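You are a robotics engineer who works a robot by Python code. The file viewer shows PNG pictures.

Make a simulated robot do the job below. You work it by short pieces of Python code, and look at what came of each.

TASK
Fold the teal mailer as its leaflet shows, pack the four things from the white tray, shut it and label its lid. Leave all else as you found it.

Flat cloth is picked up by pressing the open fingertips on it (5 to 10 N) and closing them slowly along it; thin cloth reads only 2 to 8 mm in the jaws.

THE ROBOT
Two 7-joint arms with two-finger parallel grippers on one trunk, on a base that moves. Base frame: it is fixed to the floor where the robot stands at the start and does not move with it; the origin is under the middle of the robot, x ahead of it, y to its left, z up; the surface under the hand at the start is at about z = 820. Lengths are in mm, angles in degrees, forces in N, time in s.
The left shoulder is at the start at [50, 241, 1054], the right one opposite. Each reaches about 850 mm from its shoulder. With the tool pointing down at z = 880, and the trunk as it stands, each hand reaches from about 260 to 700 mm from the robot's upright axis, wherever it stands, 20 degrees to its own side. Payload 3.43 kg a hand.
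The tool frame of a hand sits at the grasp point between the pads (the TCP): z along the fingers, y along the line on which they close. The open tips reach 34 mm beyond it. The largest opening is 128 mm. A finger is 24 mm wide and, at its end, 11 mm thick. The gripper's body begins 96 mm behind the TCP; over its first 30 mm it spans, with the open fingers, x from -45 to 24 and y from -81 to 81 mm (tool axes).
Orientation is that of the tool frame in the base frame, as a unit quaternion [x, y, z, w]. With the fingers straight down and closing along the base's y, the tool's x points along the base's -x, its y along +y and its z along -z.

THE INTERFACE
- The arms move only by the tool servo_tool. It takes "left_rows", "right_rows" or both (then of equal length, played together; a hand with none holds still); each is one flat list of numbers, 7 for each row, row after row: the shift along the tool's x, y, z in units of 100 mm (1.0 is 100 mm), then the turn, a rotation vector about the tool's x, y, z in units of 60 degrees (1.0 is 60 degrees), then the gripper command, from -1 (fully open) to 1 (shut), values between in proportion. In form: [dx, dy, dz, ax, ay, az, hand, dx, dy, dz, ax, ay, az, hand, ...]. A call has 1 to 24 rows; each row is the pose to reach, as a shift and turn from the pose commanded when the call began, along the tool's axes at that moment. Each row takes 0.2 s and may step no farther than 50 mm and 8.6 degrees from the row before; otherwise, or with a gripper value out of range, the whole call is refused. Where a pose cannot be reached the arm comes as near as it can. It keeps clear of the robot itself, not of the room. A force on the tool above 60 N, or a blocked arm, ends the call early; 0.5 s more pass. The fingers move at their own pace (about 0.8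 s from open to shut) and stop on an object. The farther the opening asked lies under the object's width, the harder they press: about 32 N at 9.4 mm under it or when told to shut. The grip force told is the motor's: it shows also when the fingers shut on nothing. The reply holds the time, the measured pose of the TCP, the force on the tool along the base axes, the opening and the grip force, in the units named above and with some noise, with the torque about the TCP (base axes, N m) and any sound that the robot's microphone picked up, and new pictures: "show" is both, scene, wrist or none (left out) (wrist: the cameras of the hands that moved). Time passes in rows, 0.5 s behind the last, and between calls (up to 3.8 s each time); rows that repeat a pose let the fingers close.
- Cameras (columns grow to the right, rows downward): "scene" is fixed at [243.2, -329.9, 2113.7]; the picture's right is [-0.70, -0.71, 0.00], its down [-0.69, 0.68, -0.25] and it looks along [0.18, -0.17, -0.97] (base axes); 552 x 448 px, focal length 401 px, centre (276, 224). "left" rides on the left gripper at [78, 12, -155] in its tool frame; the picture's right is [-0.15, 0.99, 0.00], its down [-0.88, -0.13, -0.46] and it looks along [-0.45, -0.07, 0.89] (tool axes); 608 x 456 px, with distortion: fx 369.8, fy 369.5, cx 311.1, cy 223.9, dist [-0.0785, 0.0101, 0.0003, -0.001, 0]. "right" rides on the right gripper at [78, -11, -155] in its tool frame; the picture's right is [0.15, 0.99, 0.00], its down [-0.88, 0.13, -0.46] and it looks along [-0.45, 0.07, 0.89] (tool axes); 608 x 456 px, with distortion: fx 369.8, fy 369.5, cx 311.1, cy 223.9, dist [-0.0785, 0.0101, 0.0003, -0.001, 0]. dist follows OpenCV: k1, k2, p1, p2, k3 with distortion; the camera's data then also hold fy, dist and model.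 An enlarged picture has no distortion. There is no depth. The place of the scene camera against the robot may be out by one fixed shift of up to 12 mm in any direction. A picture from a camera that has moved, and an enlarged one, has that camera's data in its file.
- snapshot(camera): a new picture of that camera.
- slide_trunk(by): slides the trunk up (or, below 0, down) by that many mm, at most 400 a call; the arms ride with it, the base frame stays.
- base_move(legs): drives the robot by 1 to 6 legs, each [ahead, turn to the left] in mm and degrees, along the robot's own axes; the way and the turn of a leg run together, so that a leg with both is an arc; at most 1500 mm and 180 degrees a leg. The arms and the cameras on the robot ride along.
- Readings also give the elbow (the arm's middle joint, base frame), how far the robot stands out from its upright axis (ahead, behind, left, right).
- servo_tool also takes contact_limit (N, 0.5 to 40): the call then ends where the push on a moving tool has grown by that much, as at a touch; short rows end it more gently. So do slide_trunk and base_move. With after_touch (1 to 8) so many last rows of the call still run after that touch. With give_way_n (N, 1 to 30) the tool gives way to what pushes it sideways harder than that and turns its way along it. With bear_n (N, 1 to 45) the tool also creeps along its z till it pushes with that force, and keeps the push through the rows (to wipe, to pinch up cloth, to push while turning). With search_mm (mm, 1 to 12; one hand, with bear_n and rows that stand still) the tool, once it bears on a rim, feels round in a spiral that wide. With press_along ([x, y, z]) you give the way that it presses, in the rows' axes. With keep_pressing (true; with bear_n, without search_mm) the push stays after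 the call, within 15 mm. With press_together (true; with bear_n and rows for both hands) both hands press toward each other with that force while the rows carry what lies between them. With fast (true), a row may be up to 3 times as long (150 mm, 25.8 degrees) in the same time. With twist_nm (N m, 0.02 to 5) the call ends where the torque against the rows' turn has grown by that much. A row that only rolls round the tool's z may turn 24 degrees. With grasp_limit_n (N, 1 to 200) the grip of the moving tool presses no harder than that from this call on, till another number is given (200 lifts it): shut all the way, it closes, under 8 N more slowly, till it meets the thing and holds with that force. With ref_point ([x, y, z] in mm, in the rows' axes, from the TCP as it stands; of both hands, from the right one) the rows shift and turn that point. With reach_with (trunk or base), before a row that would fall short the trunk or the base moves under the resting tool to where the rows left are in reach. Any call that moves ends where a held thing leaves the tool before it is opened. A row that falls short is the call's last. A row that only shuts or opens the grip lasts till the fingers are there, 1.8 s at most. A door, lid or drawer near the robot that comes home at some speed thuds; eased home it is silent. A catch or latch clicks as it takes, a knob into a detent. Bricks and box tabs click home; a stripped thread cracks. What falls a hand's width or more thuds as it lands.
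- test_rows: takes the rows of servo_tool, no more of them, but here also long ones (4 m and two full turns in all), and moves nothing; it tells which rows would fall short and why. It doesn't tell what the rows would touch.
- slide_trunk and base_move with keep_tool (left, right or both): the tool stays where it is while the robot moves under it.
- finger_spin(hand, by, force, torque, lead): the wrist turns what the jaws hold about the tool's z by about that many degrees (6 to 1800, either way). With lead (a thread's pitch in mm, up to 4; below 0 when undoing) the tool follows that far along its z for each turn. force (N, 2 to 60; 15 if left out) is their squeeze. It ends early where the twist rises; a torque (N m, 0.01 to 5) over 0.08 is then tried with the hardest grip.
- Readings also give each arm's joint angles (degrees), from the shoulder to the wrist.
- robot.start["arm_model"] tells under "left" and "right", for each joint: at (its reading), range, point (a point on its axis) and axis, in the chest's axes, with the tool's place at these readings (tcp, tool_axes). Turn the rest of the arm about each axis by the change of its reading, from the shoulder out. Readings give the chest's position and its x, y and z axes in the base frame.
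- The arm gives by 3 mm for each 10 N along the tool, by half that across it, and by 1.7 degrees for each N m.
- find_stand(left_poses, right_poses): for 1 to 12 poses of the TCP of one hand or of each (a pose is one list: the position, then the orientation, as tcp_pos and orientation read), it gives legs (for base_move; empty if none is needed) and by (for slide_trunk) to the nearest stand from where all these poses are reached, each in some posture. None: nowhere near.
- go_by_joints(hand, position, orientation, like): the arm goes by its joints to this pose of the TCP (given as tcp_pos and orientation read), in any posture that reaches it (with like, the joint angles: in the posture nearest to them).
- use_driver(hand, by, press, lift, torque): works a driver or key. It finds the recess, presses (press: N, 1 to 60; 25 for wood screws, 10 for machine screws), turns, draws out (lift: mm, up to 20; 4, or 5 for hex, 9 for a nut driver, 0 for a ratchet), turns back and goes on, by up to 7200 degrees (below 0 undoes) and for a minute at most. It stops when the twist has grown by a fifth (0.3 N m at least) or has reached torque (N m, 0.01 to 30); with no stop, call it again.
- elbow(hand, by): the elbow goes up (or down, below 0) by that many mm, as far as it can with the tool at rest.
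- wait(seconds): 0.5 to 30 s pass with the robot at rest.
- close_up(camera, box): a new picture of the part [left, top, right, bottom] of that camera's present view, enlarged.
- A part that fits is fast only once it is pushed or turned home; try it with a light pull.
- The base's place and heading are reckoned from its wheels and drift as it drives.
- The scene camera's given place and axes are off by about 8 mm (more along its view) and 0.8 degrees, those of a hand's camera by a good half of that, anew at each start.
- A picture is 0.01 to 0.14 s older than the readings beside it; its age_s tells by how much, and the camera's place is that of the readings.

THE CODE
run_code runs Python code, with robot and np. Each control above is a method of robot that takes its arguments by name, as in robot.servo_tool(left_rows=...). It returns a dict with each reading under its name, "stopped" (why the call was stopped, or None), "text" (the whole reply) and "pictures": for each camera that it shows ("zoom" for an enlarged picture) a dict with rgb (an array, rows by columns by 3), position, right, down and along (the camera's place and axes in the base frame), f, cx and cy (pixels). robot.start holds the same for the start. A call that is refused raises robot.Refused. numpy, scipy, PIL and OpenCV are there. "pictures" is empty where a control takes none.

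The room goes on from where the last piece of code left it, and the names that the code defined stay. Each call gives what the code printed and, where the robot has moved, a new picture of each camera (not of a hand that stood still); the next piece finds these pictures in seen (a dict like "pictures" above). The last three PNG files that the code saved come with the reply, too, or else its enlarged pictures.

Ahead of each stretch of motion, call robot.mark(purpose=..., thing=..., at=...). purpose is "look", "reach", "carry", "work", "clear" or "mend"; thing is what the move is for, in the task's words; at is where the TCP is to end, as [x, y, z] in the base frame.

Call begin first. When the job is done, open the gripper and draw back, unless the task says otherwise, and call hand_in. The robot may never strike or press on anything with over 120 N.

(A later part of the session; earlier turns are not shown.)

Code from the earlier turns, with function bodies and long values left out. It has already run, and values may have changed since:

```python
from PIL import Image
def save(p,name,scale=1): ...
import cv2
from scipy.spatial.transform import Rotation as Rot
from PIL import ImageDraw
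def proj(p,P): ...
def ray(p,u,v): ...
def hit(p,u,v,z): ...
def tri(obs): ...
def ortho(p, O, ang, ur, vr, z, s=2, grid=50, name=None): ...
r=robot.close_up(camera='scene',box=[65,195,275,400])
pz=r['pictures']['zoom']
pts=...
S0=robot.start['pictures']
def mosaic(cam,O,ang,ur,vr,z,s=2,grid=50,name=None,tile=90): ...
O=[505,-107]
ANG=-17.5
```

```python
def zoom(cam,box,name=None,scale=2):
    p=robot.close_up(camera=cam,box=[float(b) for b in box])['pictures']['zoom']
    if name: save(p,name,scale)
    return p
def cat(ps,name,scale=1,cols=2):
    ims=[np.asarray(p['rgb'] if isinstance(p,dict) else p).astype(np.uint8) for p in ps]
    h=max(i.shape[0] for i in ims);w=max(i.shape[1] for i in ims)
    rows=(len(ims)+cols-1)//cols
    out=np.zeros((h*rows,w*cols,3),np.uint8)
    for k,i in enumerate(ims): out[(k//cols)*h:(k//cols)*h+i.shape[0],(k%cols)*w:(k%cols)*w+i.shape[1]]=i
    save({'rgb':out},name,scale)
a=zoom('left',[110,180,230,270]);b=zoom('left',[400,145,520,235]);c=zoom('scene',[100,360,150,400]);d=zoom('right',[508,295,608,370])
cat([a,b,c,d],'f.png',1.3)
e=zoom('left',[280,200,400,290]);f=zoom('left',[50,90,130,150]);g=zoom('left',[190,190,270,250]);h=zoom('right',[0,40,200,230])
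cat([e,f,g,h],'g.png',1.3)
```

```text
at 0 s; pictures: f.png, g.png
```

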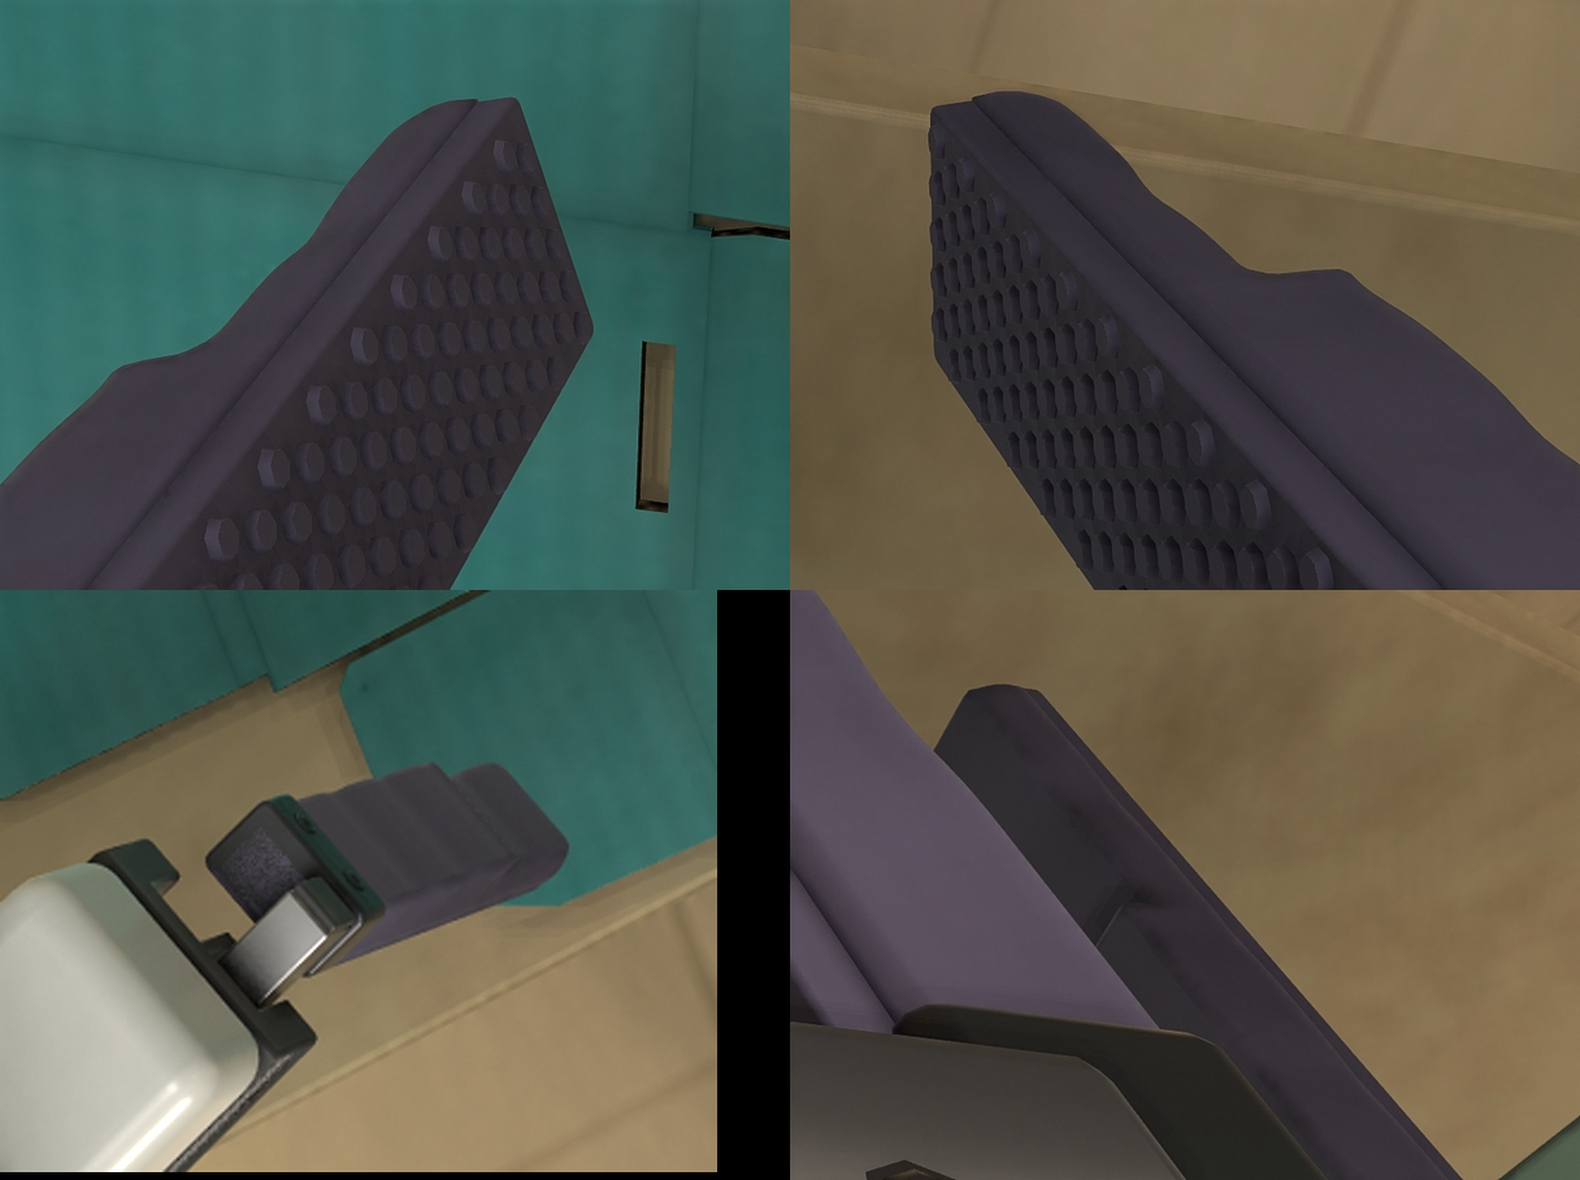

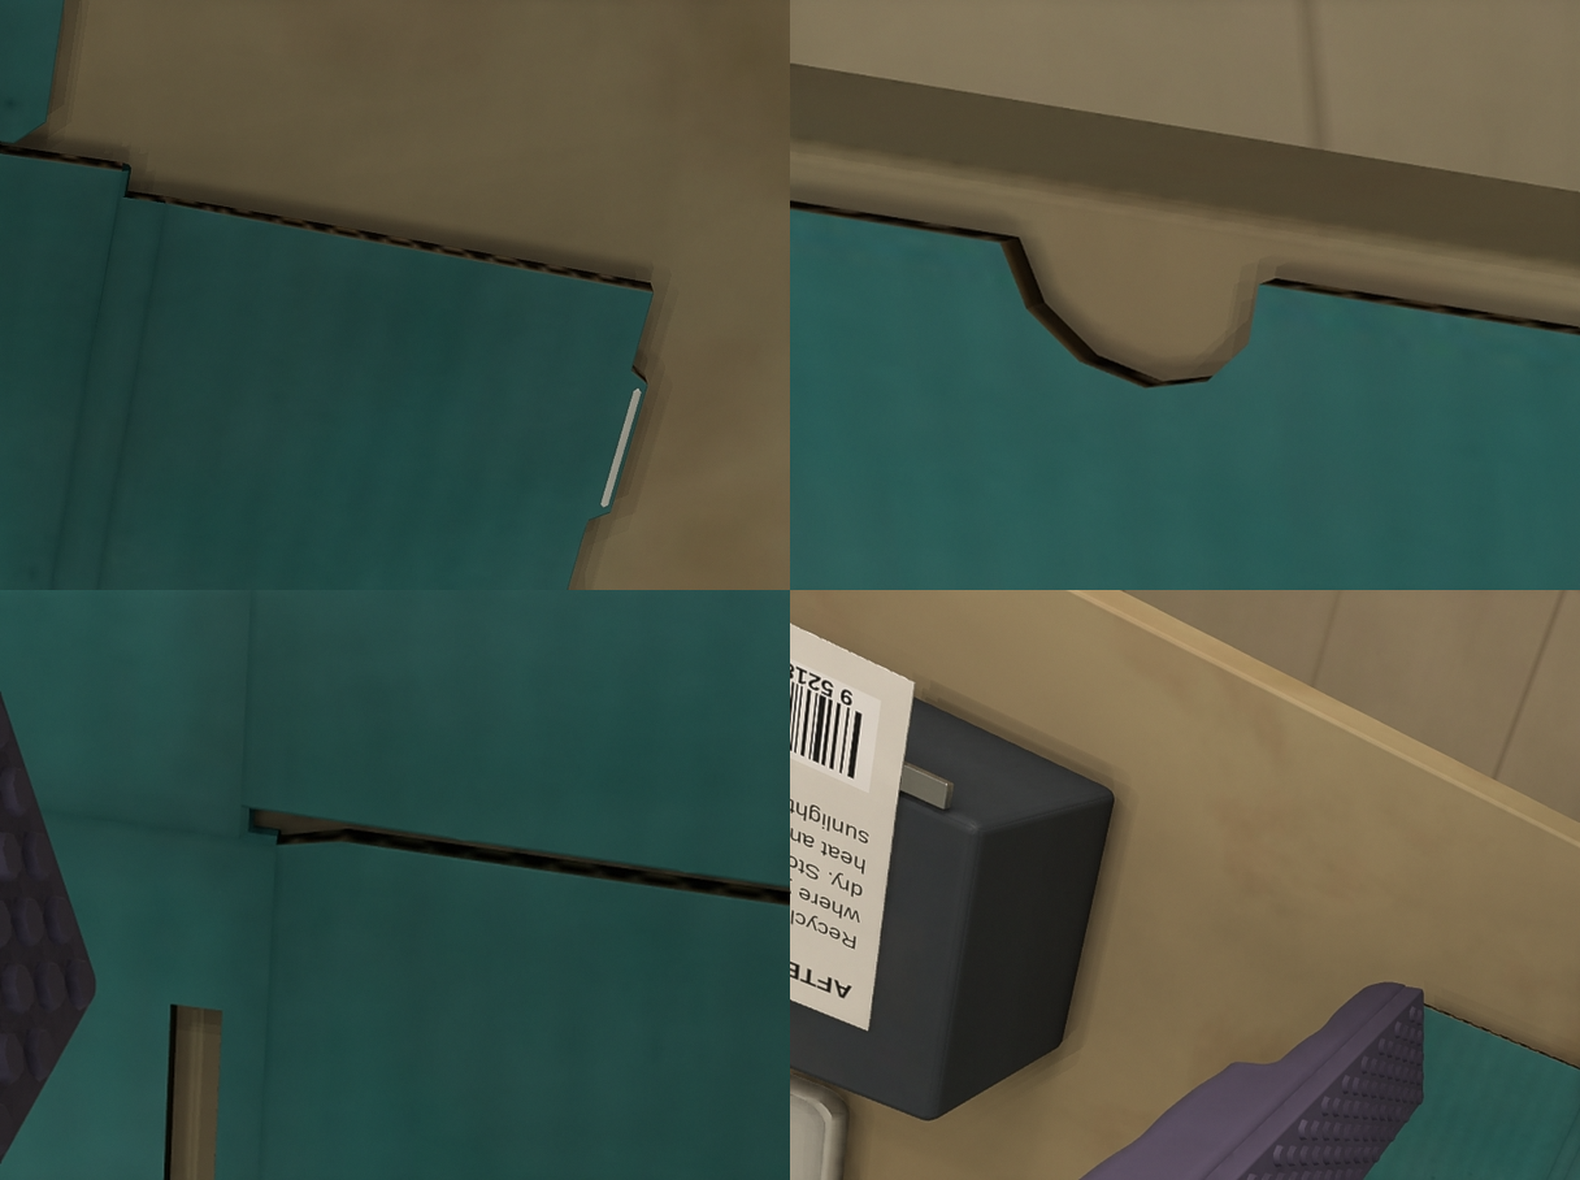

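```python
def T_of(rd,h):
    return np.array(rd[h+'_tcp_pos'],float),Rot.from_quat(rd[h+'_orientation'])
pL,RL=T_of(robot.start,'left')
def to_tool(p,pos,R):
    q=dict(p); Ri=R.inv()
    q['position']=Ri.apply(p['position']-pos)
    for k in('right','down','along'): q[k]=Ri.apply(p[k])
    return q
for h in('left','right'):
    pos,R=T_of(robot.start,h)
    q=to_tool(S0[h],pos,R); print(h,{k:np.round(q[k],4) for k in('position','right','down','along')})
at=to_tool(a,pL,RL);bt=to_tool(b,pL,RL)
def hitax(p,u,v,ax,val):
    d=ray(p,u,v); return p['position']+d*(val-p['position'][ax])/d[ax]
print('finger A')
for u,v in [(518,97),(478,100),(450,102),(420,112),(390,138),(350,187),(310,240),(260,287),(215,338),(180,354),(125,367),(60,430),(0,485)]:
    print(hitax(at,u/1.3,v/1.3,0,12).round(1))
print('far corner',hitax(at,594/1.3,328/1.3,0,-12).round(1))
print('finger B')
for u,v in [(931,107),(972,97),(1020,92),(1060,105),(1110,148),(1155,197),(1245,267),(1290,272),(1340,270),(1480,370),(1579,460)]:
    print(hitax(bt,(u-790.4)/1.3,v/1.3,0,12).round(1))
print('far corner',hitax(bt,(935-790.4)/1.3,355/1.3,0,-12).round(1))
print(robot.start['text'])
```

```text
left {'position': array([  77. ,   13.5, -157.1]), 'right': array([-1.465e-01,  9.892e-01,  7.000e-04]), 'down': array([-0.8807, -0.13  , -0.4554]), 'along': array([-0.4504, -0.0673,  0.8903])}
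right {'position': array([  76.2   ,  -11.588 , -156.0235]), 'right': array([1.444e-01, 9.895e-01, 5.000e-04]), 'down': array([-0.8807,  0.1287, -0.4558]), 'along': array([-0.4511,  0.0653,  0.89  ])}
finger A
[ 12.  -63.2  25.8]
[ 12.  -66.9  26.5]
[ 12.  -69.5  26.9]
[ 12.  -71.6  25.5]
[ 12.  -72.4  20.3]
[ 12.  -72.1  10.5]
[ 12.  -71.6   0.8]
[ 12.  -72.4  -6.6]
[ 12.  -72.4 -14.4]
[ 12.  -74.1 -16.2]
[ 12.  -77.6 -17.1]
[ 12.  -78.1 -25.4]
[ 12.  -78.8 -32. ]
far corner [-12.  -64.7  29.5]
finger B
[12.  62.2 28.6]
[12.  65.9 29.6]
[12.  69.7 29.2]
[12.  71.5 24.7]
[12.  71.8 13.6]
[12.  71.3  2.5]
[ 12.   72.2 -11.9]
[ 12.   74.5 -13.7]
[ 12.   77.4 -14.4]
[ 12.   78.5 -31.2]
[ 12.   78.1 -43.3]
far corner [-12.   63.2  31.8]
clock: 0.0
left_tcp_pos: [427.5, 104.6, 963.3]
left_orientation: [0.0, 1.0, 0.0, 0.0]
left_contact_force: [-0.3, -0.5, 0.6]
left_torque: [0.0, 0.0, -0.01]
left_gripper_width: 128.2
left_finger_force: 0.1
left_joint angles: [98.6, 28.3, -74.0, 98.9, -79.0, 108.4, -106.5]
left_elbow: [328.0, 371.1, 1104.3]
right_tcp_pos: [299.1, -221.2, 1054.2]
right_orientation: [0.0, 1.0, 0.001, 0.0]
right_contact_force: [0.6, -0.4, -0.6]
right_torque: [-0.01, 0.0, 0.01]
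right_gripper_width: 127.9
right_finger_force: 0.0
right_joint angles: [-10.6, 134.8, 46.4, 119.0, -37.9, 89.6, -127.8]
right_elbow: [104.4, -454.5, 1275.3]
trunk travel left (down, up): [-225.0, 176.0]
robot x, y, heading: [-3.1, 2.0, -0.2]
stands out: [473.0, 280.0, 436.0, 523.0]
chest position: [0.0, 0.8, 1053.9]
chest axes: [[1.0, 0.0, 0.0], [0.0, 1.0, 0.0], [0.0, 0.0, 1.0]]
at 0 s; pictures: none, as the robot has not moved
```

```python
from scipy.optimize import least_squares
from scipy.spatial.transform import Slerp
AM=robot.start['arm_model']
def fk(h,q):
    m=AM[h]; R=np.eye(3); t=np.zeros(3); pts=[]
    for i in range(7):
        a=np.array(m['axis'][i]);a=a/np.linalg.norm(a);p=np.array(m['point'][i])
        pts.append(R@p+t)
        Ri=Rot.from_rotvec(a*np.radians(q[i]-m['at'][i])).as_matrix()
        t=t+R@(p-Ri@p); R=R@Ri
    return R@np.array(m['tcp'])+t, R@np.array(m['tool_axes']).T, np.array(pts)
ST={'rd':robot.start}
def chest():
    rd=ST['rd']; return np.array(rd['chest position'],float),np.array(rd['chest axes'],float).T
def ik(h,pos,R,q0=None,ch=None,w=0.02):
    c,A=ch if ch is not None else chest()
    pl=A.T@(np.array(pos)-c); Rl=A.T@R.as_matrix()
    if q0 is None: q0=ST['rd'][h+'_joint angles']
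    q0=np.array(q0,float); rg=np.array(AM[h]['range'])
    def f(q):
        p,M,_=fk(h,q)
        return np.r_[p-pl,300*Rot.from_matrix(M@Rl.T).as_rotvec(),w*(q-q0)]
    s=least_squares(f,np.clip(q0,rg[:,0]+2.1,rg[:,1]-2.1),bounds=(rg[:,0]+2,rg[:,1]-2))
    return s.x,np.linalg.norm(s.fun[:6]),(fk(h,s.x)[2]@A.T+c)
class Fr:
    def __init__(s,O,ang,z=820):
        s.O=np.array([O[0],O[1],z],float); s.ang=ang; a=np.radians(ang)
        s.M=np.array([[np.sin(a),-np.cos(a),0],[np.cos(a),np.sin(a),0],[0,0,1]]).T
    def P(s,*p):
        p=np.array(p[0] if len(p)==1 else p,float); return s.O+p@s.M.T
    def inv(s,P): return (np.asarray(P,float)-s.O)@s.M
    def D(s,d): return np.asarray(d,float)@s.M.T
    def iD(s,d): return np.asarray(d,float)@s.M
    def R(s,z,x):
        z=np.array(z,float);z/=np.linalg.norm(z);x=np.array(x,float);x=x-z*(x@z);x/=np.linalg.norm(x)
        return Rot.from_matrix(s.M@np.array([x,np.cross(z,x),z]).T)
    def shifted(s,du,dv,da=0):
        return Fr(s.P(du,dv,0)[:2],s.ang+da,s.O[2])
def dirn(az,dn):
    # az: heading from +v toward +u (deg); dn: below horizontal
    a,d=np.radians([az,dn]); return np.array([np.sin(a)*np.cos(d),np.cos(a)*np.cos(d),-np.sin(d)])
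TIP=34.
def tcp_of(tip,R,off=(0,0,TIP)): return np.asarray(tip,float)-R.apply(off)
F0=Fr([513.2,-117.5],-17.5)
F1=F0.shifted(0,-40);F2=F0.shifted(0,-122)
def chk(h,F,tip,z,x,q0=None,ch=None,lab=''):
    R=F.R(z,x);q,e,pts=ik(h,tcp_of(F.P(tip),R),R,q0,ch)
    print(lab,h,tip,'err %.1f'%e,q.round(0),'elbow',pts[3].round(0),'wrist',pts[5].round(0)); return q
q=chk('right',F0,[20,20,2],[0,0,-1],[0,-1,0],lab='hold0')
q=chk('right',F1,[20,20,2],[0,0,-1],[0,-1,0],q,lab='hold1')
q=chk('right',F2,[20,20,2],[0,0,-1],[0,-1,0],q,lab='hold2')
q=chk('right',F2,[0,-50,-5],[0,0,-1],[0,-1,0],q,lab='see')
chk('right',F2,[-20,30,2],dirn(-45,45),[0,0,-1],q,lab='hold tilt')
chk('right',F2,[-20,30,2],dirn(-45,45),[0,-1,0],q,lab='hold tilt')
chk('right',F2,[20,20,2],dirn(-90,60),[0,-1,0],q,lab='hold tilt')
chk('right',F2,[250,-50,-20],dirn(-90,45),[0,-1,0],q,lab='side')
q=chk('left',F1,[-70,-125,-20],dirn(0,45),[0,-1,0],lab='front')
q=chk('left',F1,[-70,-125,-20],dirn(30,45),[0,-1,0],lab='front')
q=chk('left',F1,[-70,-50,55],dirn(30,45),[0,-1,0],q,lab='front')
q=chk('left',F2,[-90,110,12],dirn(90,25),[0,-1,0],q,lab='back')
q=chk('left',F2,[-90,110,12],dirn(70,25),[0,-1,0],q,lab='back')
q=chk('left',F2,[-250,-50,-20],dirn(90,45),[0,-1,0],q,lab='side')
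q=chk('left',F2,[-110,0,20],dirn(90,90),[0,-1,0],q,lab='squeeze')
mosaic('scene',F0.O[:2],F0.ang,[250,950],[-200,300],822,s=2,name='m0.png')
```

```text
hold0 right [20, 20, 2] err 45.5 [ -64.  145.   62.   94.  -70.   71. -111.] elbow [ 291. -404. 1161.] wrist [ 488. -185. 1099.]
hold1 right [20, 20, 2] err 34.1 [ -64.  145.   64.  100.  -71.   72. -105.] elbow [ 291. -404. 1162.] wrist [ 463. -165. 1097.]
hold2 right [20, 20, 2] err 21.5 [-64. 145.  68. 113. -73.  73. -91.] elbow [ 291. -403. 1163.] wrist [ 400. -131. 1096.]
see right [0, -50, -5] err 40.1 [-64. 145.  70. 125. -75.  71. -78.] elbow [ 291. -403. 1164.] wrist [ 341. -115. 1092.]
hold tilt right [-20, 30, 2] err 5.1 [ -64.  141.   53.  142. -144.   57.  -83.] elbow [ 281. -423. 1153.] wrist [ 268. -157. 1013.]
hold tilt right [-20, 30, 2] err 5.1 [ -64.  141.   53.  142. -144.   57.  -28.] elbow [ 281. -423. 1153.] wrist [ 268. -157. 1013.]
hold tilt right [20, 20, 2] err 0.0 [ -64.  124.   60.  125.  -76.   46. -102.] elbow [ 223. -488. 1127.] wrist [ 369. -235. 1056.]
side right [250, -50, -20] err 0.0 [ -64.   57.   61.  128.  -63.   75. -159.] elbow [ -83. -511.  978.] wrist [ 217. -486.  991.]
front left [-70, -125, -20] err 0.0 [  81.   17. -100.  141. -149.  101.  -77.] elbow [ 348.  315. 1006.] wrist [195.  56. 991.]
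front left [-70, -125, -20] err 4.6 [  62.   42.  -80.  142. -144.   71.  -89.] elbow [267. 434. 943.] wrist [253. 138. 991.]
front left [-70, -50, 55] err 0.0 [  74.   36.  -71.  129. -125.   72.  -97.] elbow [305. 407. 987.] wrist [ 319.  117. 1066.]
back left [-90, 110, 12] err 0.0 [  59.   13.  -38.   53.  -76.   91. -170.] elbow [319. 299. 909.] wrist [602. 205. 946.]
back left [-90, 110, 12] err 0.0 [  44.   22.  -34.   84.  -86.   72. -155.] elbow [264. 349. 856.] wrist [518. 216. 946.]
side left [-250, -50, -20] err 0.0 [  43.   46.  -32.   93.  -76.   98. -162.] elbow [214. 459. 903.] wrist [482. 355. 991.]
squeeze left [-110, 0, 20] err 0.0 [  78.   12.  -65.   95. -101.  113. -120.] elbow [351. 291. 996.] wrist [ 430.   24. 1110.]
at 0 s; pictures: m0.png
```

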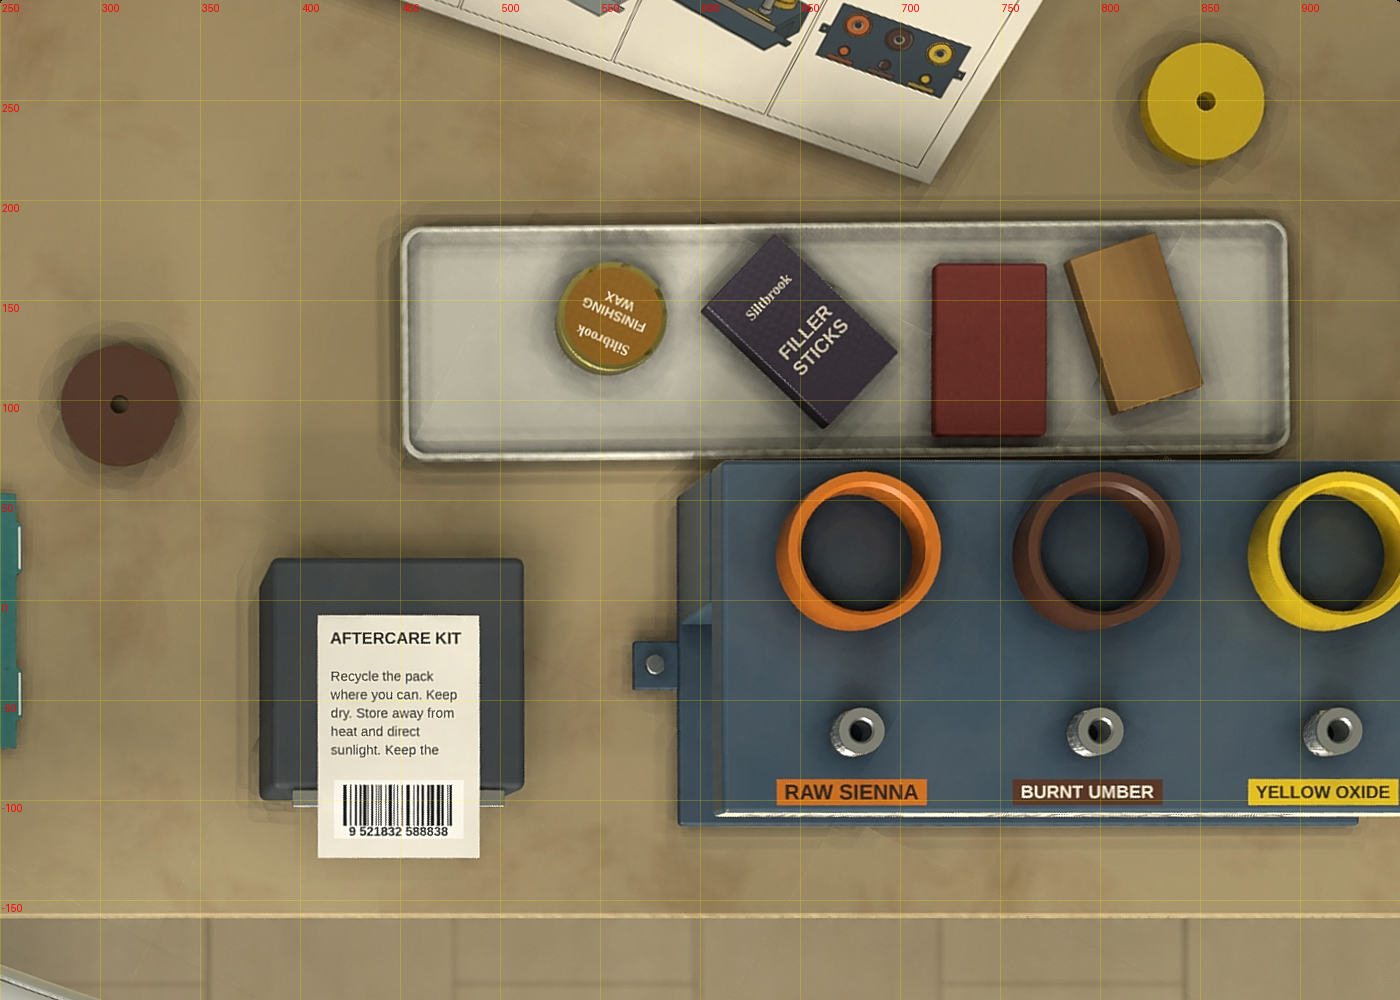

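```python
from scipy.interpolate import PchipInterpolator
CMD={h:T_of(robot.start,h) for h in('left','right')}
GR={'left':128.,'right':128.}
LOG=[]
def g_of(w): return float(np.clip(1-2*w/128.,-1,1))
def upd(rd):
    ST['rd']={**ST['rd'],**{k:v for k,v in rd.items() if k!='pictures'}}
def sync(h):
    CMD[h]=T_of(ST['rd'],h)
def dense(h,wps,start=None,smooth=True,off=(0,0,TIP)):
    # wps: list of (point(base), R, width, speed mm/row); the point is 'off' in the tool frame
    p0,R0=start or CMD[h]
    pts=[p0+R0.apply(off)]+[np.array(w[0],float) for w in wps]
    Rs=[R0];ws=[GR[h]]
    for w in wps:
        Rs.append(w[1] if w[1] is not None else Rs[-1]); ws.append(w[2] if w[2] is not None else ws[-1])
    ts=[0]
    for i,w in enumerate(wps):
        d=max(np.linalg.norm(pts[i+1]-pts[i]),np.linalg.norm(pts[i+1]-Rs[i+1].apply(off)-pts[i]+Rs[i].apply(off)));an=np.degrees((Rs[i+1]*Rs[i].inv()).magnitude())
        ts.append(ts[-1]+max(d/w[3],an/(w[4] if len(w)>4 else 7.5),0.5))
    ts=np.array(ts)
    from scipy.interpolate import interp1d
    fp=PchipInterpolator(ts,np.array(pts)) if smooth and len(wps)>1 else interp1d(ts,np.array(pts),axis=0)
    fr=Slerp(ts,Rot.concatenate(Rs))
    n=int(np.ceil(ts[-1]))
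    while True:
        tt=np.linspace(0,ts[-1],n+1); tt[-1]=ts[-1]
        R=fr(tt);P=fp(tt)-R.apply(off);W=np.interp(tt,ts,ws)
        if np.linalg.norm(np.diff(P,axis=0),axis=1).max()<49 and np.degrees((R[1:]*R[:-1].inv()).magnitude()).max()<8.4: break
        n+=1
    return [(P[i],R[i],W[i]) for i in range(1,n+1)]
def rows_of(h,seq,start=None):
    p0,R0=start or CMD[h]; out=[]
    for p,R,w in seq:
        out+=list(R0.inv().apply(p-p0)/100)+list(np.degrees((R0.inv()*R).as_rotvec())/60)+[g_of(w)]
    return [float(x) for x in out]
def resample(h,seq,n):
    if len(seq)==n: return seq
    full=[(CMD[h][0],CMD[h][1],GR[h])]+seq; t=np.arange(len(full)); tt=np.linspace(0,len(seq),n+1)[1:]
    P=np.array([s[0] for s in full]);fr=Slerp(t,Rot.concatenate([s[1] for s in full]))
    return [(np.array([np.interp(x,t,P[:,k]) for k in range(3)]),fr([x])[0],np.interp(x,t,[s[2] for s in full])) for x in tt]
def brief(rd,hs=('left','right')):
    F=ST.get('F',F0)
    print('t=%.1f stopped=%s'%(rd['clock'],rd.get('stopped')))
    for h in hs:
        if h+'_tcp_pos' not in rd: continue
        p,R=T_of(rd,h)
        print(' ',h,'tip',F.inv(p+R.apply([0,0,TIP])).round(1),'cmd-meas',F.iD(CMD[h][0]-p).round(1),'dR %.1f'%np.degrees((R*CMD[h][1].inv()).magnitude()),'F',F.iD(rd[h+'_contact_force']).round(1),'T',F.iD(rd[h+'_torque']).round(2),'w',rd[h+'_gripper_width'],'gf',rd[h+'_finger_force'],'q',np.round(rd[h+'_joint angles']))
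    known=('clock','left_','right_','trunk','robot x','stands','chest')
    ex=[l for l in rd['text'].split('\n') if not l.startswith(known)]
    if ex: print('  ',ex)
def play(left=None,right=None,stretch=True,quiet=False,**kw):
    S={h:s for h,s in(('left',left),('right',right)) if s}
    n=max(len(s) for s in S.values())
    for h in S: S[h]=resample(h,S[h],n) if stretch else S[h]+[S[h][-1]]*(n-len(S[h]))
    k=int(np.ceil(n/24)); sz=int(np.ceil(n/k))
    for i in range(0,n,sz):
        args={h+'_rows':rows_of(h,s[i:i+sz]) for h,s in S.items()}
        rd=robot.servo_tool(**args,**{'show':'none',**kw}); upd(rd); LOG.append(rd)
        for h,s in S.items():
            CMD[h]=s[i:i+sz][-1][:2];GR[h]=s[i:i+sz][-1][2]
        if rd['stopped'] or 'bear_n' in kw or 'give_way_n' in kw:
            for h in S: sync(h)
        if not quiet or rd['stopped']: brief(rd)
        if rd['stopped']: break
    return rd
def test(left=None,right=None):
    S={h:s for h,s in(('left',left),('right',right)) if s}
    n=min(24,max(len(s) for s in S.values()))
    args={h+'_rows':rows_of(h,resample(h,s,n)) for h,s in S.items()}
    r=robot.test_rows(**args); print(r['text']); return r
def mark(purpose,thing,seq):
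    robot.mark(purpose=purpose,thing=thing,at=[float(x) for x in np.round(seq[-1][0],1)])
Rv=F0.R([0,0,-1],[0,-1,0])
sR=dense('right',[(F0.P(20,20,80),Rv,70,45),(F0.P(20,20,12),Rv,70,30)])
print(len(sR)); test(right=sR)
for q0 in ([60,30,60,90,70,100,100],[98,28,74,98,79,108,106],[98,28,74,98,79,108,-74],[98,28,-74,98,-79,108,-106]):
    chk('right',F0,[20,20,2],[0,0,-1],[0,-1,0],q0,lab='hold0')
```

```text
12
right hand would fall short: row 5, 6, 7, 8, 9, 10, 11, 12 (row 5: joint 1, 2 at its end (1 is at the shoulder); short by 8.0 mm and 0.0 degrees; another posture of the arm reaches the last pose; with reach_with the robot looks for a place from which the rows are in reach)
hold0 right [20, 20, 2] err 85.6 [120. -21. 145.  66.  51.  76. 170.] elbow [ 313. -140. 1186.] wrist [ 581. -233. 1088.]
hold0 right [20, 20, 2] err 85.6 [120. -21. 145.  66.  51.  76. 170.] elbow [ 313. -140. 1186.] wrist [ 581. -233. 1088.]
hold0 right [20, 20, 2] err 85.6 [120. -21. 145.  66.  51.  76. 170.] elbow [ 313. -140. 1186.] wrist [ 581. -233. 1088.]
hold0 right [20, 20, 2] err 0.0 [  89.   28.  -82.   82.  -92.   97. -109.] elbow [ 333. -369. 1053.] wrist [ 526. -143. 1092.]
at 0 s; pictures: scene
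```

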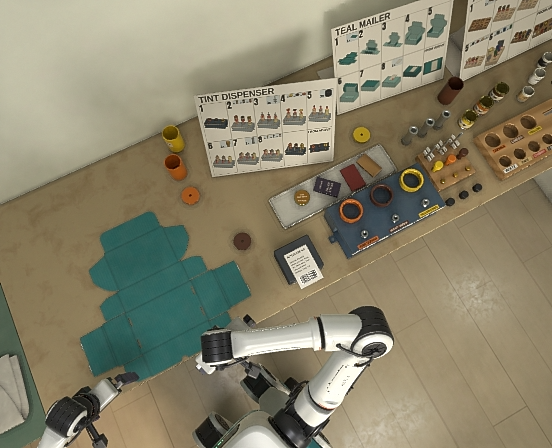

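```python
qa=np.array(robot.start['right_joint angles'])
qb=chk('right',F0,[30,10,110],[0,0,-1],[0,-1,0],[95,30,-75,95,-80,105,-106],lab='above')
c,A=chest()
for t in np.linspace(0,1,9):
    p,M,pts=fk('right',qa+(qb-qa)*t); print(F0.inv(c+p+M@[0,0,34]).round(0),M[:,2].round(2),'elbow',F0.inv(c+pts[3]).round(0))
q=qb
q=chk('right',F0,[20,20,2],[0,0,-1],[0,-1,0],q,lab='hold0')
q=chk('right',F1,[20,20,2],[0,0,-1],[0,-1,0],q,lab='hold1')
q=chk('right',F2,[20,20,2],[0,0,-1],[0,-1,0],q,lab='hold2')
q=chk('right',F2,[0,-50,-5],[0,0,-1],[0,-1,0],q,lab='see')
chk('right',F2,[-20,30,2],dirn(-45,45),[0,0,-1],q,lab='hold tilt')
chk('right',F2,[-20,30,2],dirn(-45,45),[0,-1,0],q,lab='hold tilt')
chk('right',F2,[-20,30,2],dirn(-45,45),[0,0,1],q,lab='hold tilt')
q=chk('right',F2,[20,20,2],dirn(-90,60),[0,-1,0],q,lab='hold tilt')
q=chk('right',F2,[250,-50,-20],dirn(-90,45),[0,-1,0],q,lab='side')
q=chk('right',F2,[150,85,30],dirn(-90,40),[0,-1,0],q,lab='ear')
q=chk('right',F2,[110,0,20],dirn(-90,90),[0,-1,0],q,lab='squeeze')
```

```text
above right [30, 10, 110] err 0.0 [  99.   28.  -77.   79.  -85.  108. -109.] elbow [ 329. -367. 1105.] wrist [ 514. -149. 1200.]
[ 162. -173.  200.] [ 0.  0. -1.] elbow [ 440. -289.  456.]
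[ 223. -121.  223.] [ 0.13  0.16 -0.98] elbow [ 501. -319.  405.]
[272. -87. 214.] [ 0.21  0.31 -0.93] elbow [ 539. -327.  336.]
[287. -58. 179.] [ 0.22  0.45 -0.86] elbow [ 550. -308.  265.]
[260. -33. 139.] [ 0.16  0.56 -0.81] elbow [ 533. -265.  210.]
[200. -15. 108.] [ 0.06  0.59 -0.81] elbow [ 491. -208.  182.]
[129.  -7.  93.] [-0.05  0.51 -0.86] elbow [ 433. -153.  187.]
[69. -2. 93.] [-0.09  0.31 -0.95] elbow [ 364. -113.  225.]
[ 30.  10. 110.] [ 0.  0. -1.] elbow [ 293. -101.  285.]
hold0 right [20, 20, 2] err 0.0 [  89.   28.  -82.   82.  -92.   97. -109.] elbow [ 333. -369. 1054.] wrist [ 526. -143. 1092.]
hold1 right [20, 20, 2] err 0.0 [  89.   31.  -82.   92.  -91.   98. -101.] elbow [ 327. -381. 1052.] wrist [ 488. -131. 1092.]
hold2 right [20, 20, 2] err 0.0 [ 89.  33. -81. 109. -89.  98. -86.] elbow [ 322. -390. 1050.] wrist [ 410. -106. 1092.]
see right [0, -50, -5] err 0.0 [ 88.  27. -82. 118. -88.  97. -71.] elbow [ 335. -364. 1047.] wrist [ 349.  -66. 1085.]
hold tilt right [-20, 30, 2] err 5.0 [  88.   48.  -99.  142. -142.   70. -103.] elbow [ 273. -456. 1044.] wrist [ 268. -157. 1013.]
hold tilt right [-20, 30, 2] err 5.1 [  76.   48.  -87.  142. -143.   75.  -55.] elbow [ 266. -458. 1003.] wrist [ 268. -157. 1013.]
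hold tilt right [-20, 30, 2] err 5.1 [  39.   37.  -49.  142. -149.   93.   45.] elbow [ 223. -413.  862.] wrist [ 268. -157. 1013.]
hold tilt right [20, 20, 2] err 0.0 [ 76.  59. -74. 125. -89.  68. -98.] elbow [ 224. -495. 1017.] wrist [ 369. -235. 1056.]
side right [250, -50, -20] err 0.0 [  89.  117. -103.  128.  -54.   62. -167.] elbow [ -75. -525. 1051.] wrist [ 217. -486.  991.]
ear right [150, 85, 30] err 0.0 [  93.   86.  -99.  110.  -48.   56. -155.] elbow [  89. -549. 1053.] wrist [ 371. -447. 1024.]
squeeze right [110, 0, 20] err 0.0 [ 116.   49. -108.  124.  -75.   83.  -91.] elbow [ 249. -462. 1143.] wrist [ 364. -186. 1110.]
at 0 s; pictures: none, as the robot has not moved
```

```python
ST['F']=F0
VIEWS=[]
def view(cam):
    r=robot.snapshot(camera=cam); p=r['pictures'][cam]; return p
tgt=tcp_of(F0.P(30,15,100),Rv)
robot.mark(purpose='reach',thing='teal mailer',at=[float(x) for x in tcp_of(F0.P(20,20,2),Rv)])
rd=robot.go_by_joints(hand='right',position=[float(x) for x in tgt],orientation=[float(x) for x in Rv.as_quat()],like=[float(x) for x in qb])
upd(rd);CMD['right']=(tgt,Rv);brief(rd)
VIEWS.append(('right',ST['rd'],view('right')))
mosaic('right',F0.O[:2],F0.ang,[-200,300],[-200,150],822,s=2.5,name='m2.png',tile=300)
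```

```text
t=4.8 stopped=None
  left tip [-186.  -148.4  109.3] cmd-meas [-0.1 -0.1  0. ] dR 0.0 F [ 0.3 -0.4  0. ] T [0. 0. 0.] w 128.2 gf 0.0 q [  99.   28.  -74.   99.  -79.  108. -106.]
  right tip [ 29.8  14.3 100.5] cmd-meas [ 0.1  0.7 -0.5] dR 0.2 F [-0.6 -0.5  0.1] T [-0.    0.01  0.04] w 127.9 gf 0.1 q [ 100.   28.  -80.   79.  -84.  106. -109.]
at 5 s; pictures: scene, right, m2.png
```

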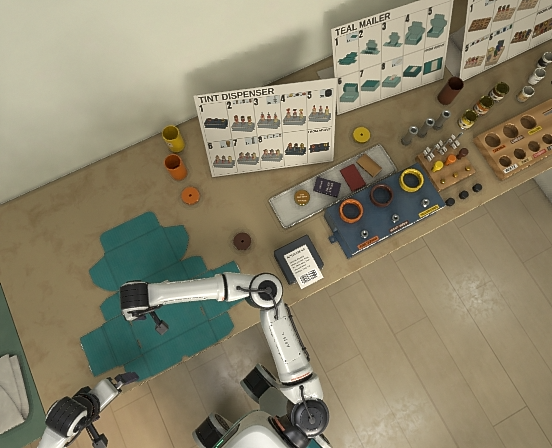

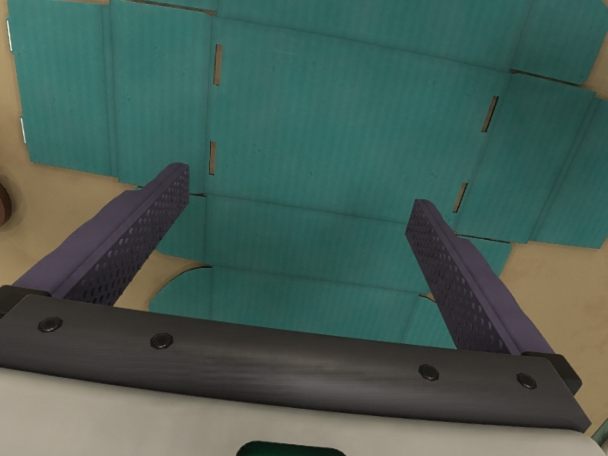

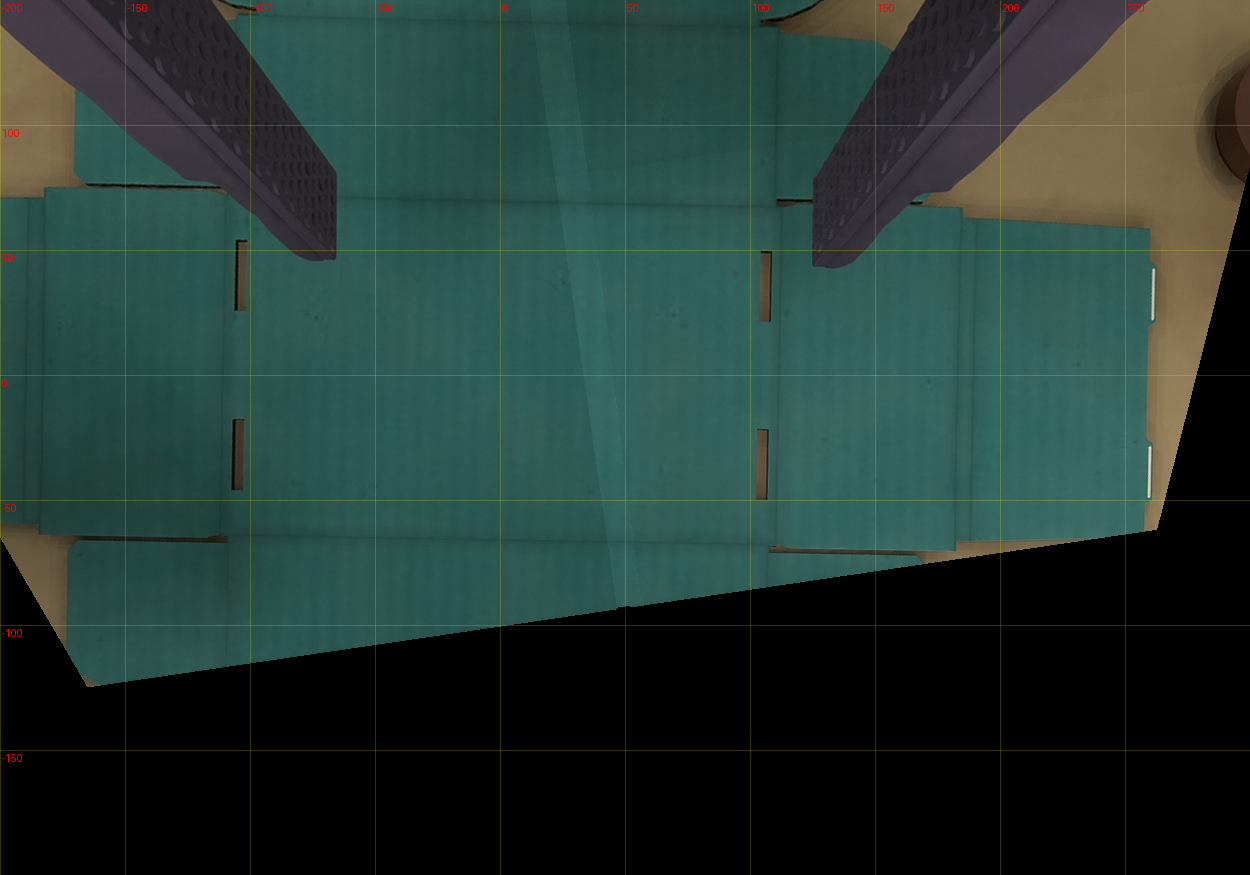

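```python
s=dense('right',[(F0.P(15,20,40),Rv,60,30),(F0.P(15,20,13),Rv,60,18)])
play(right=s)
s=dense('right',[(F0.P(15,20,-10),Rv,60,2.0)])
rd=play(right=s,contact_limit=8)
VIEWS.append(('right',ST['rd'],view('right')))
```

```text
t=6.1 stopped=None
  left tip [-186.1 -148.5  109.4] cmd-meas [ 0.   0.  -0.1] dR 0.0 F [0.7 0.7 0.6] T [-0.01  0.02  0.01] w 128.2 gf 0.1 q [  99.   28.  -74.   99.  -79.  109. -106.]
  right tip [14.3 21.4 13.5] cmd-meas [ 0.8 -1.5 -0.5] dR 0.2 F [ 0.2 -0.4 -0.5] T [-0.02  0.    0.  ] w 59.7 gf 0.1 q [  95.   27.  -88.   80.  -86.   95. -109.]
   ["right joints allow a turn about the tool's z of: [280.0, -60.0]"]
t=8.4 stopped=stopped in row 9 (right hand): the force on the tool changed by as much as was asked; the commanded pose now lies on the row's line, as far along as the tool got
  left tip [-186.1 -148.6  109.3] cmd-meas [0.1 0.  0. ] dR 0.0 F [ 0.   0.  -0.6] T [ 0.   -0.01  0.02] w 128.2 gf 0.1 q [  99.   28.  -74.   99.  -79.  109. -106.]
  right tip [14.1 20.   2.9] cmd-meas [0. 0. 0.] dR 0.0 F [ 1.4 -0.6  1.2] T [ 0.   -0.01  0.  ] w 59.7 gf 0.1 q [  94.   27.  -89.   81.  -87.   94. -109.]
   ["right joints allow a turn about the tool's z of: [280.0, -60.0]", "stopped in row 9 (right hand): the force on the tool changed by as much as was asked; the commanded pose now lies on the row's line, as far along as the tool got"]
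at 8 s; pictures: scene, right
```

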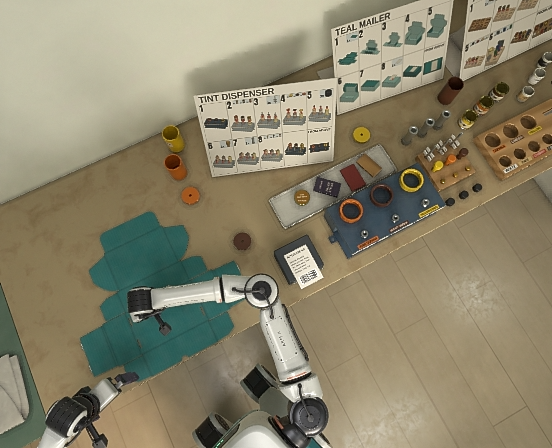

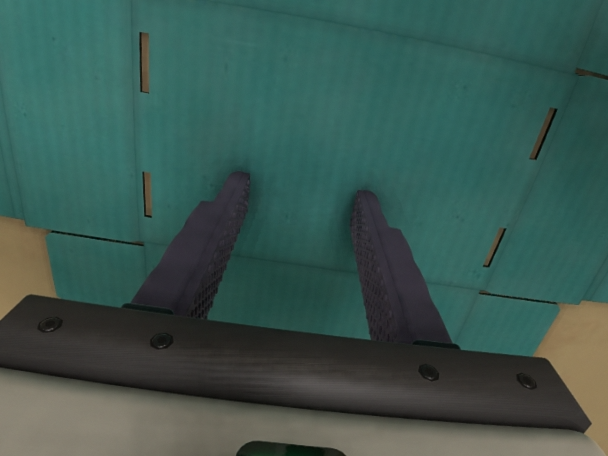

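```python
# model of the blank (mm, scene scale), features: slot centres and white tab marks
FEAT={'sLb':(-107.5,37),'sLf':(-107.5,-36.5),'sRb':(107.5,37),'sRf':(107.5,-36.5),'tLb':(-267.6,37),'tLf':(-267.6,-36.5),'tRb':(267.6,37),'tRf':(267.6,-36.5)}
def find_feat(p,F,k,z=823,rad=24):
    u,v=FEAT[k]; c=F.P(u,v,0)
    q=proj(p,np.r_[c[:2],z]);H,W=p['rgb'].shape[:2]
    if not(8<q[0]<W-8 and 8<q[1]<H-8): return None
    return np.array(ortho(p,c[:2],F.ang,[-rad,rad],[-rad-8,rad+8],z,s=4,grid=0))
allv=[('left',robot.start,S0['left']),('right',robot.start,S0['right'])]+VIEWS
tiles=[]
for h,rd,p in allv:
    for k in FEAT:
        t=find_feat(p,F0,k); tiles.append(t if t is not None else np.zeros((256,192,3),np.uint8))
cat(tiles,'f.png',1,cols=8)
```

```text
at 8 s; pictures: f.png
```

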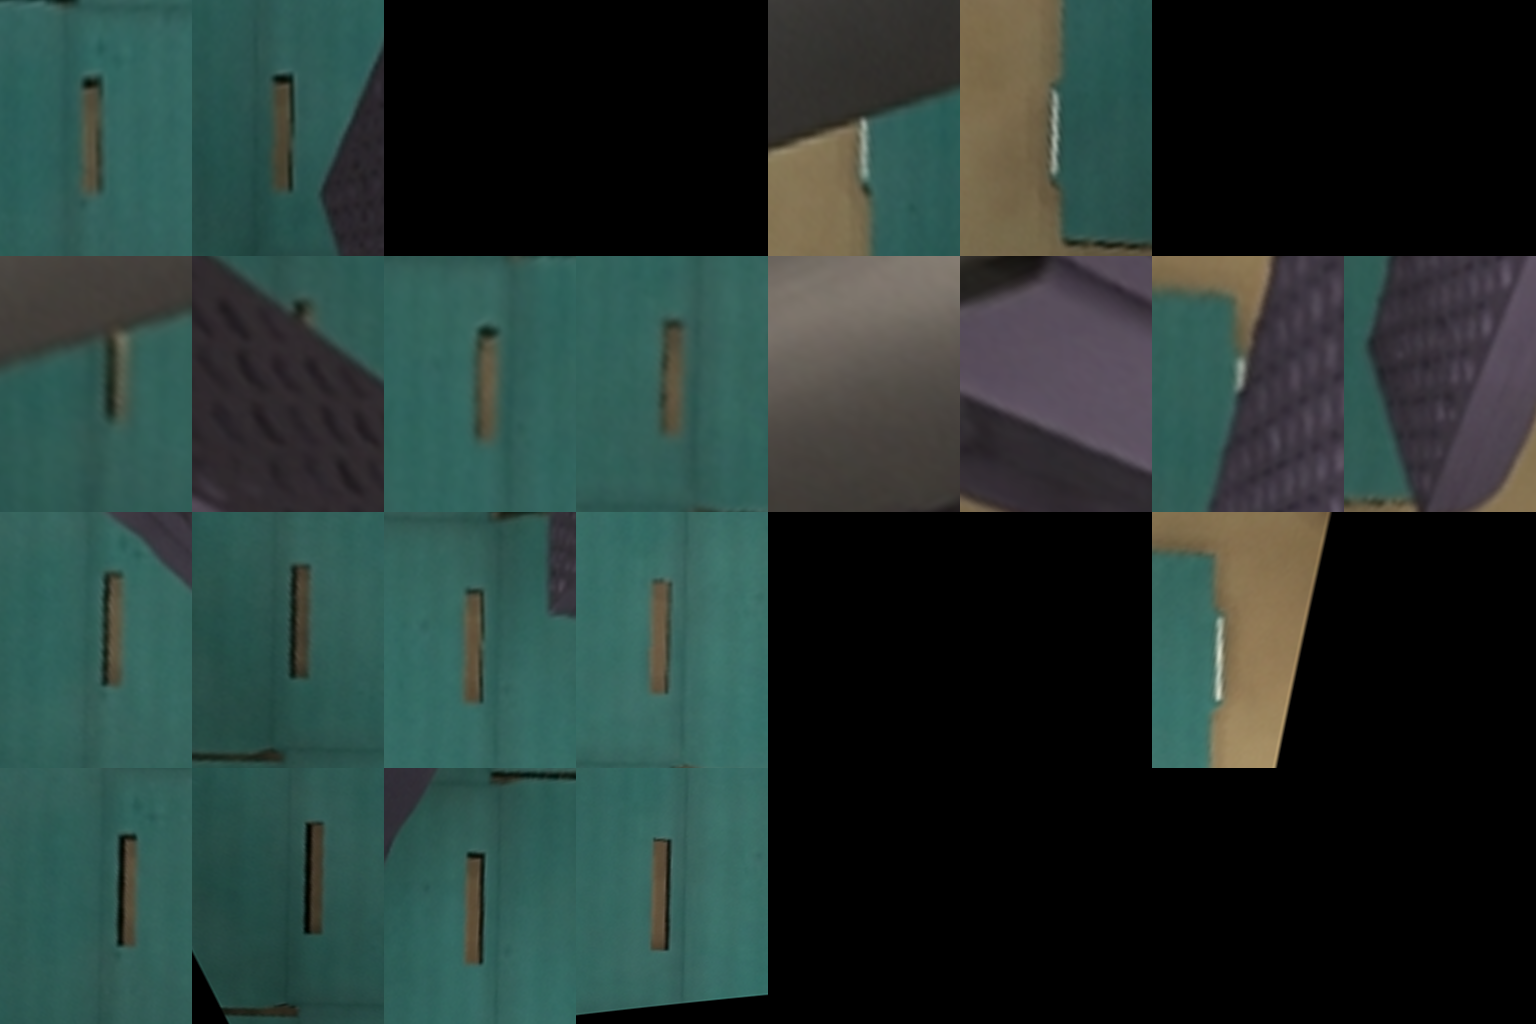

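```python
ra=zoom('right',[205,160,285,220]);rb=zoom('right',[325,180,405,240]); rdT=dict(ST['rd'])
p=VIEWS[0][2]
def crop(p,box,s):
    return np.array(Image.fromarray(np.asarray(p['rgb']).astype(np.uint8)).crop(box).resize(((box[2]-box[0])*s,(box[3]-box[1])*s),Image.BICUBIC))
cat([ra,rb,crop(p,[140,155,216,212],8),crop(p,[390,190,466,247],8)],'f.png',1)
```

```text
at 8 s; pictures: f.png
```

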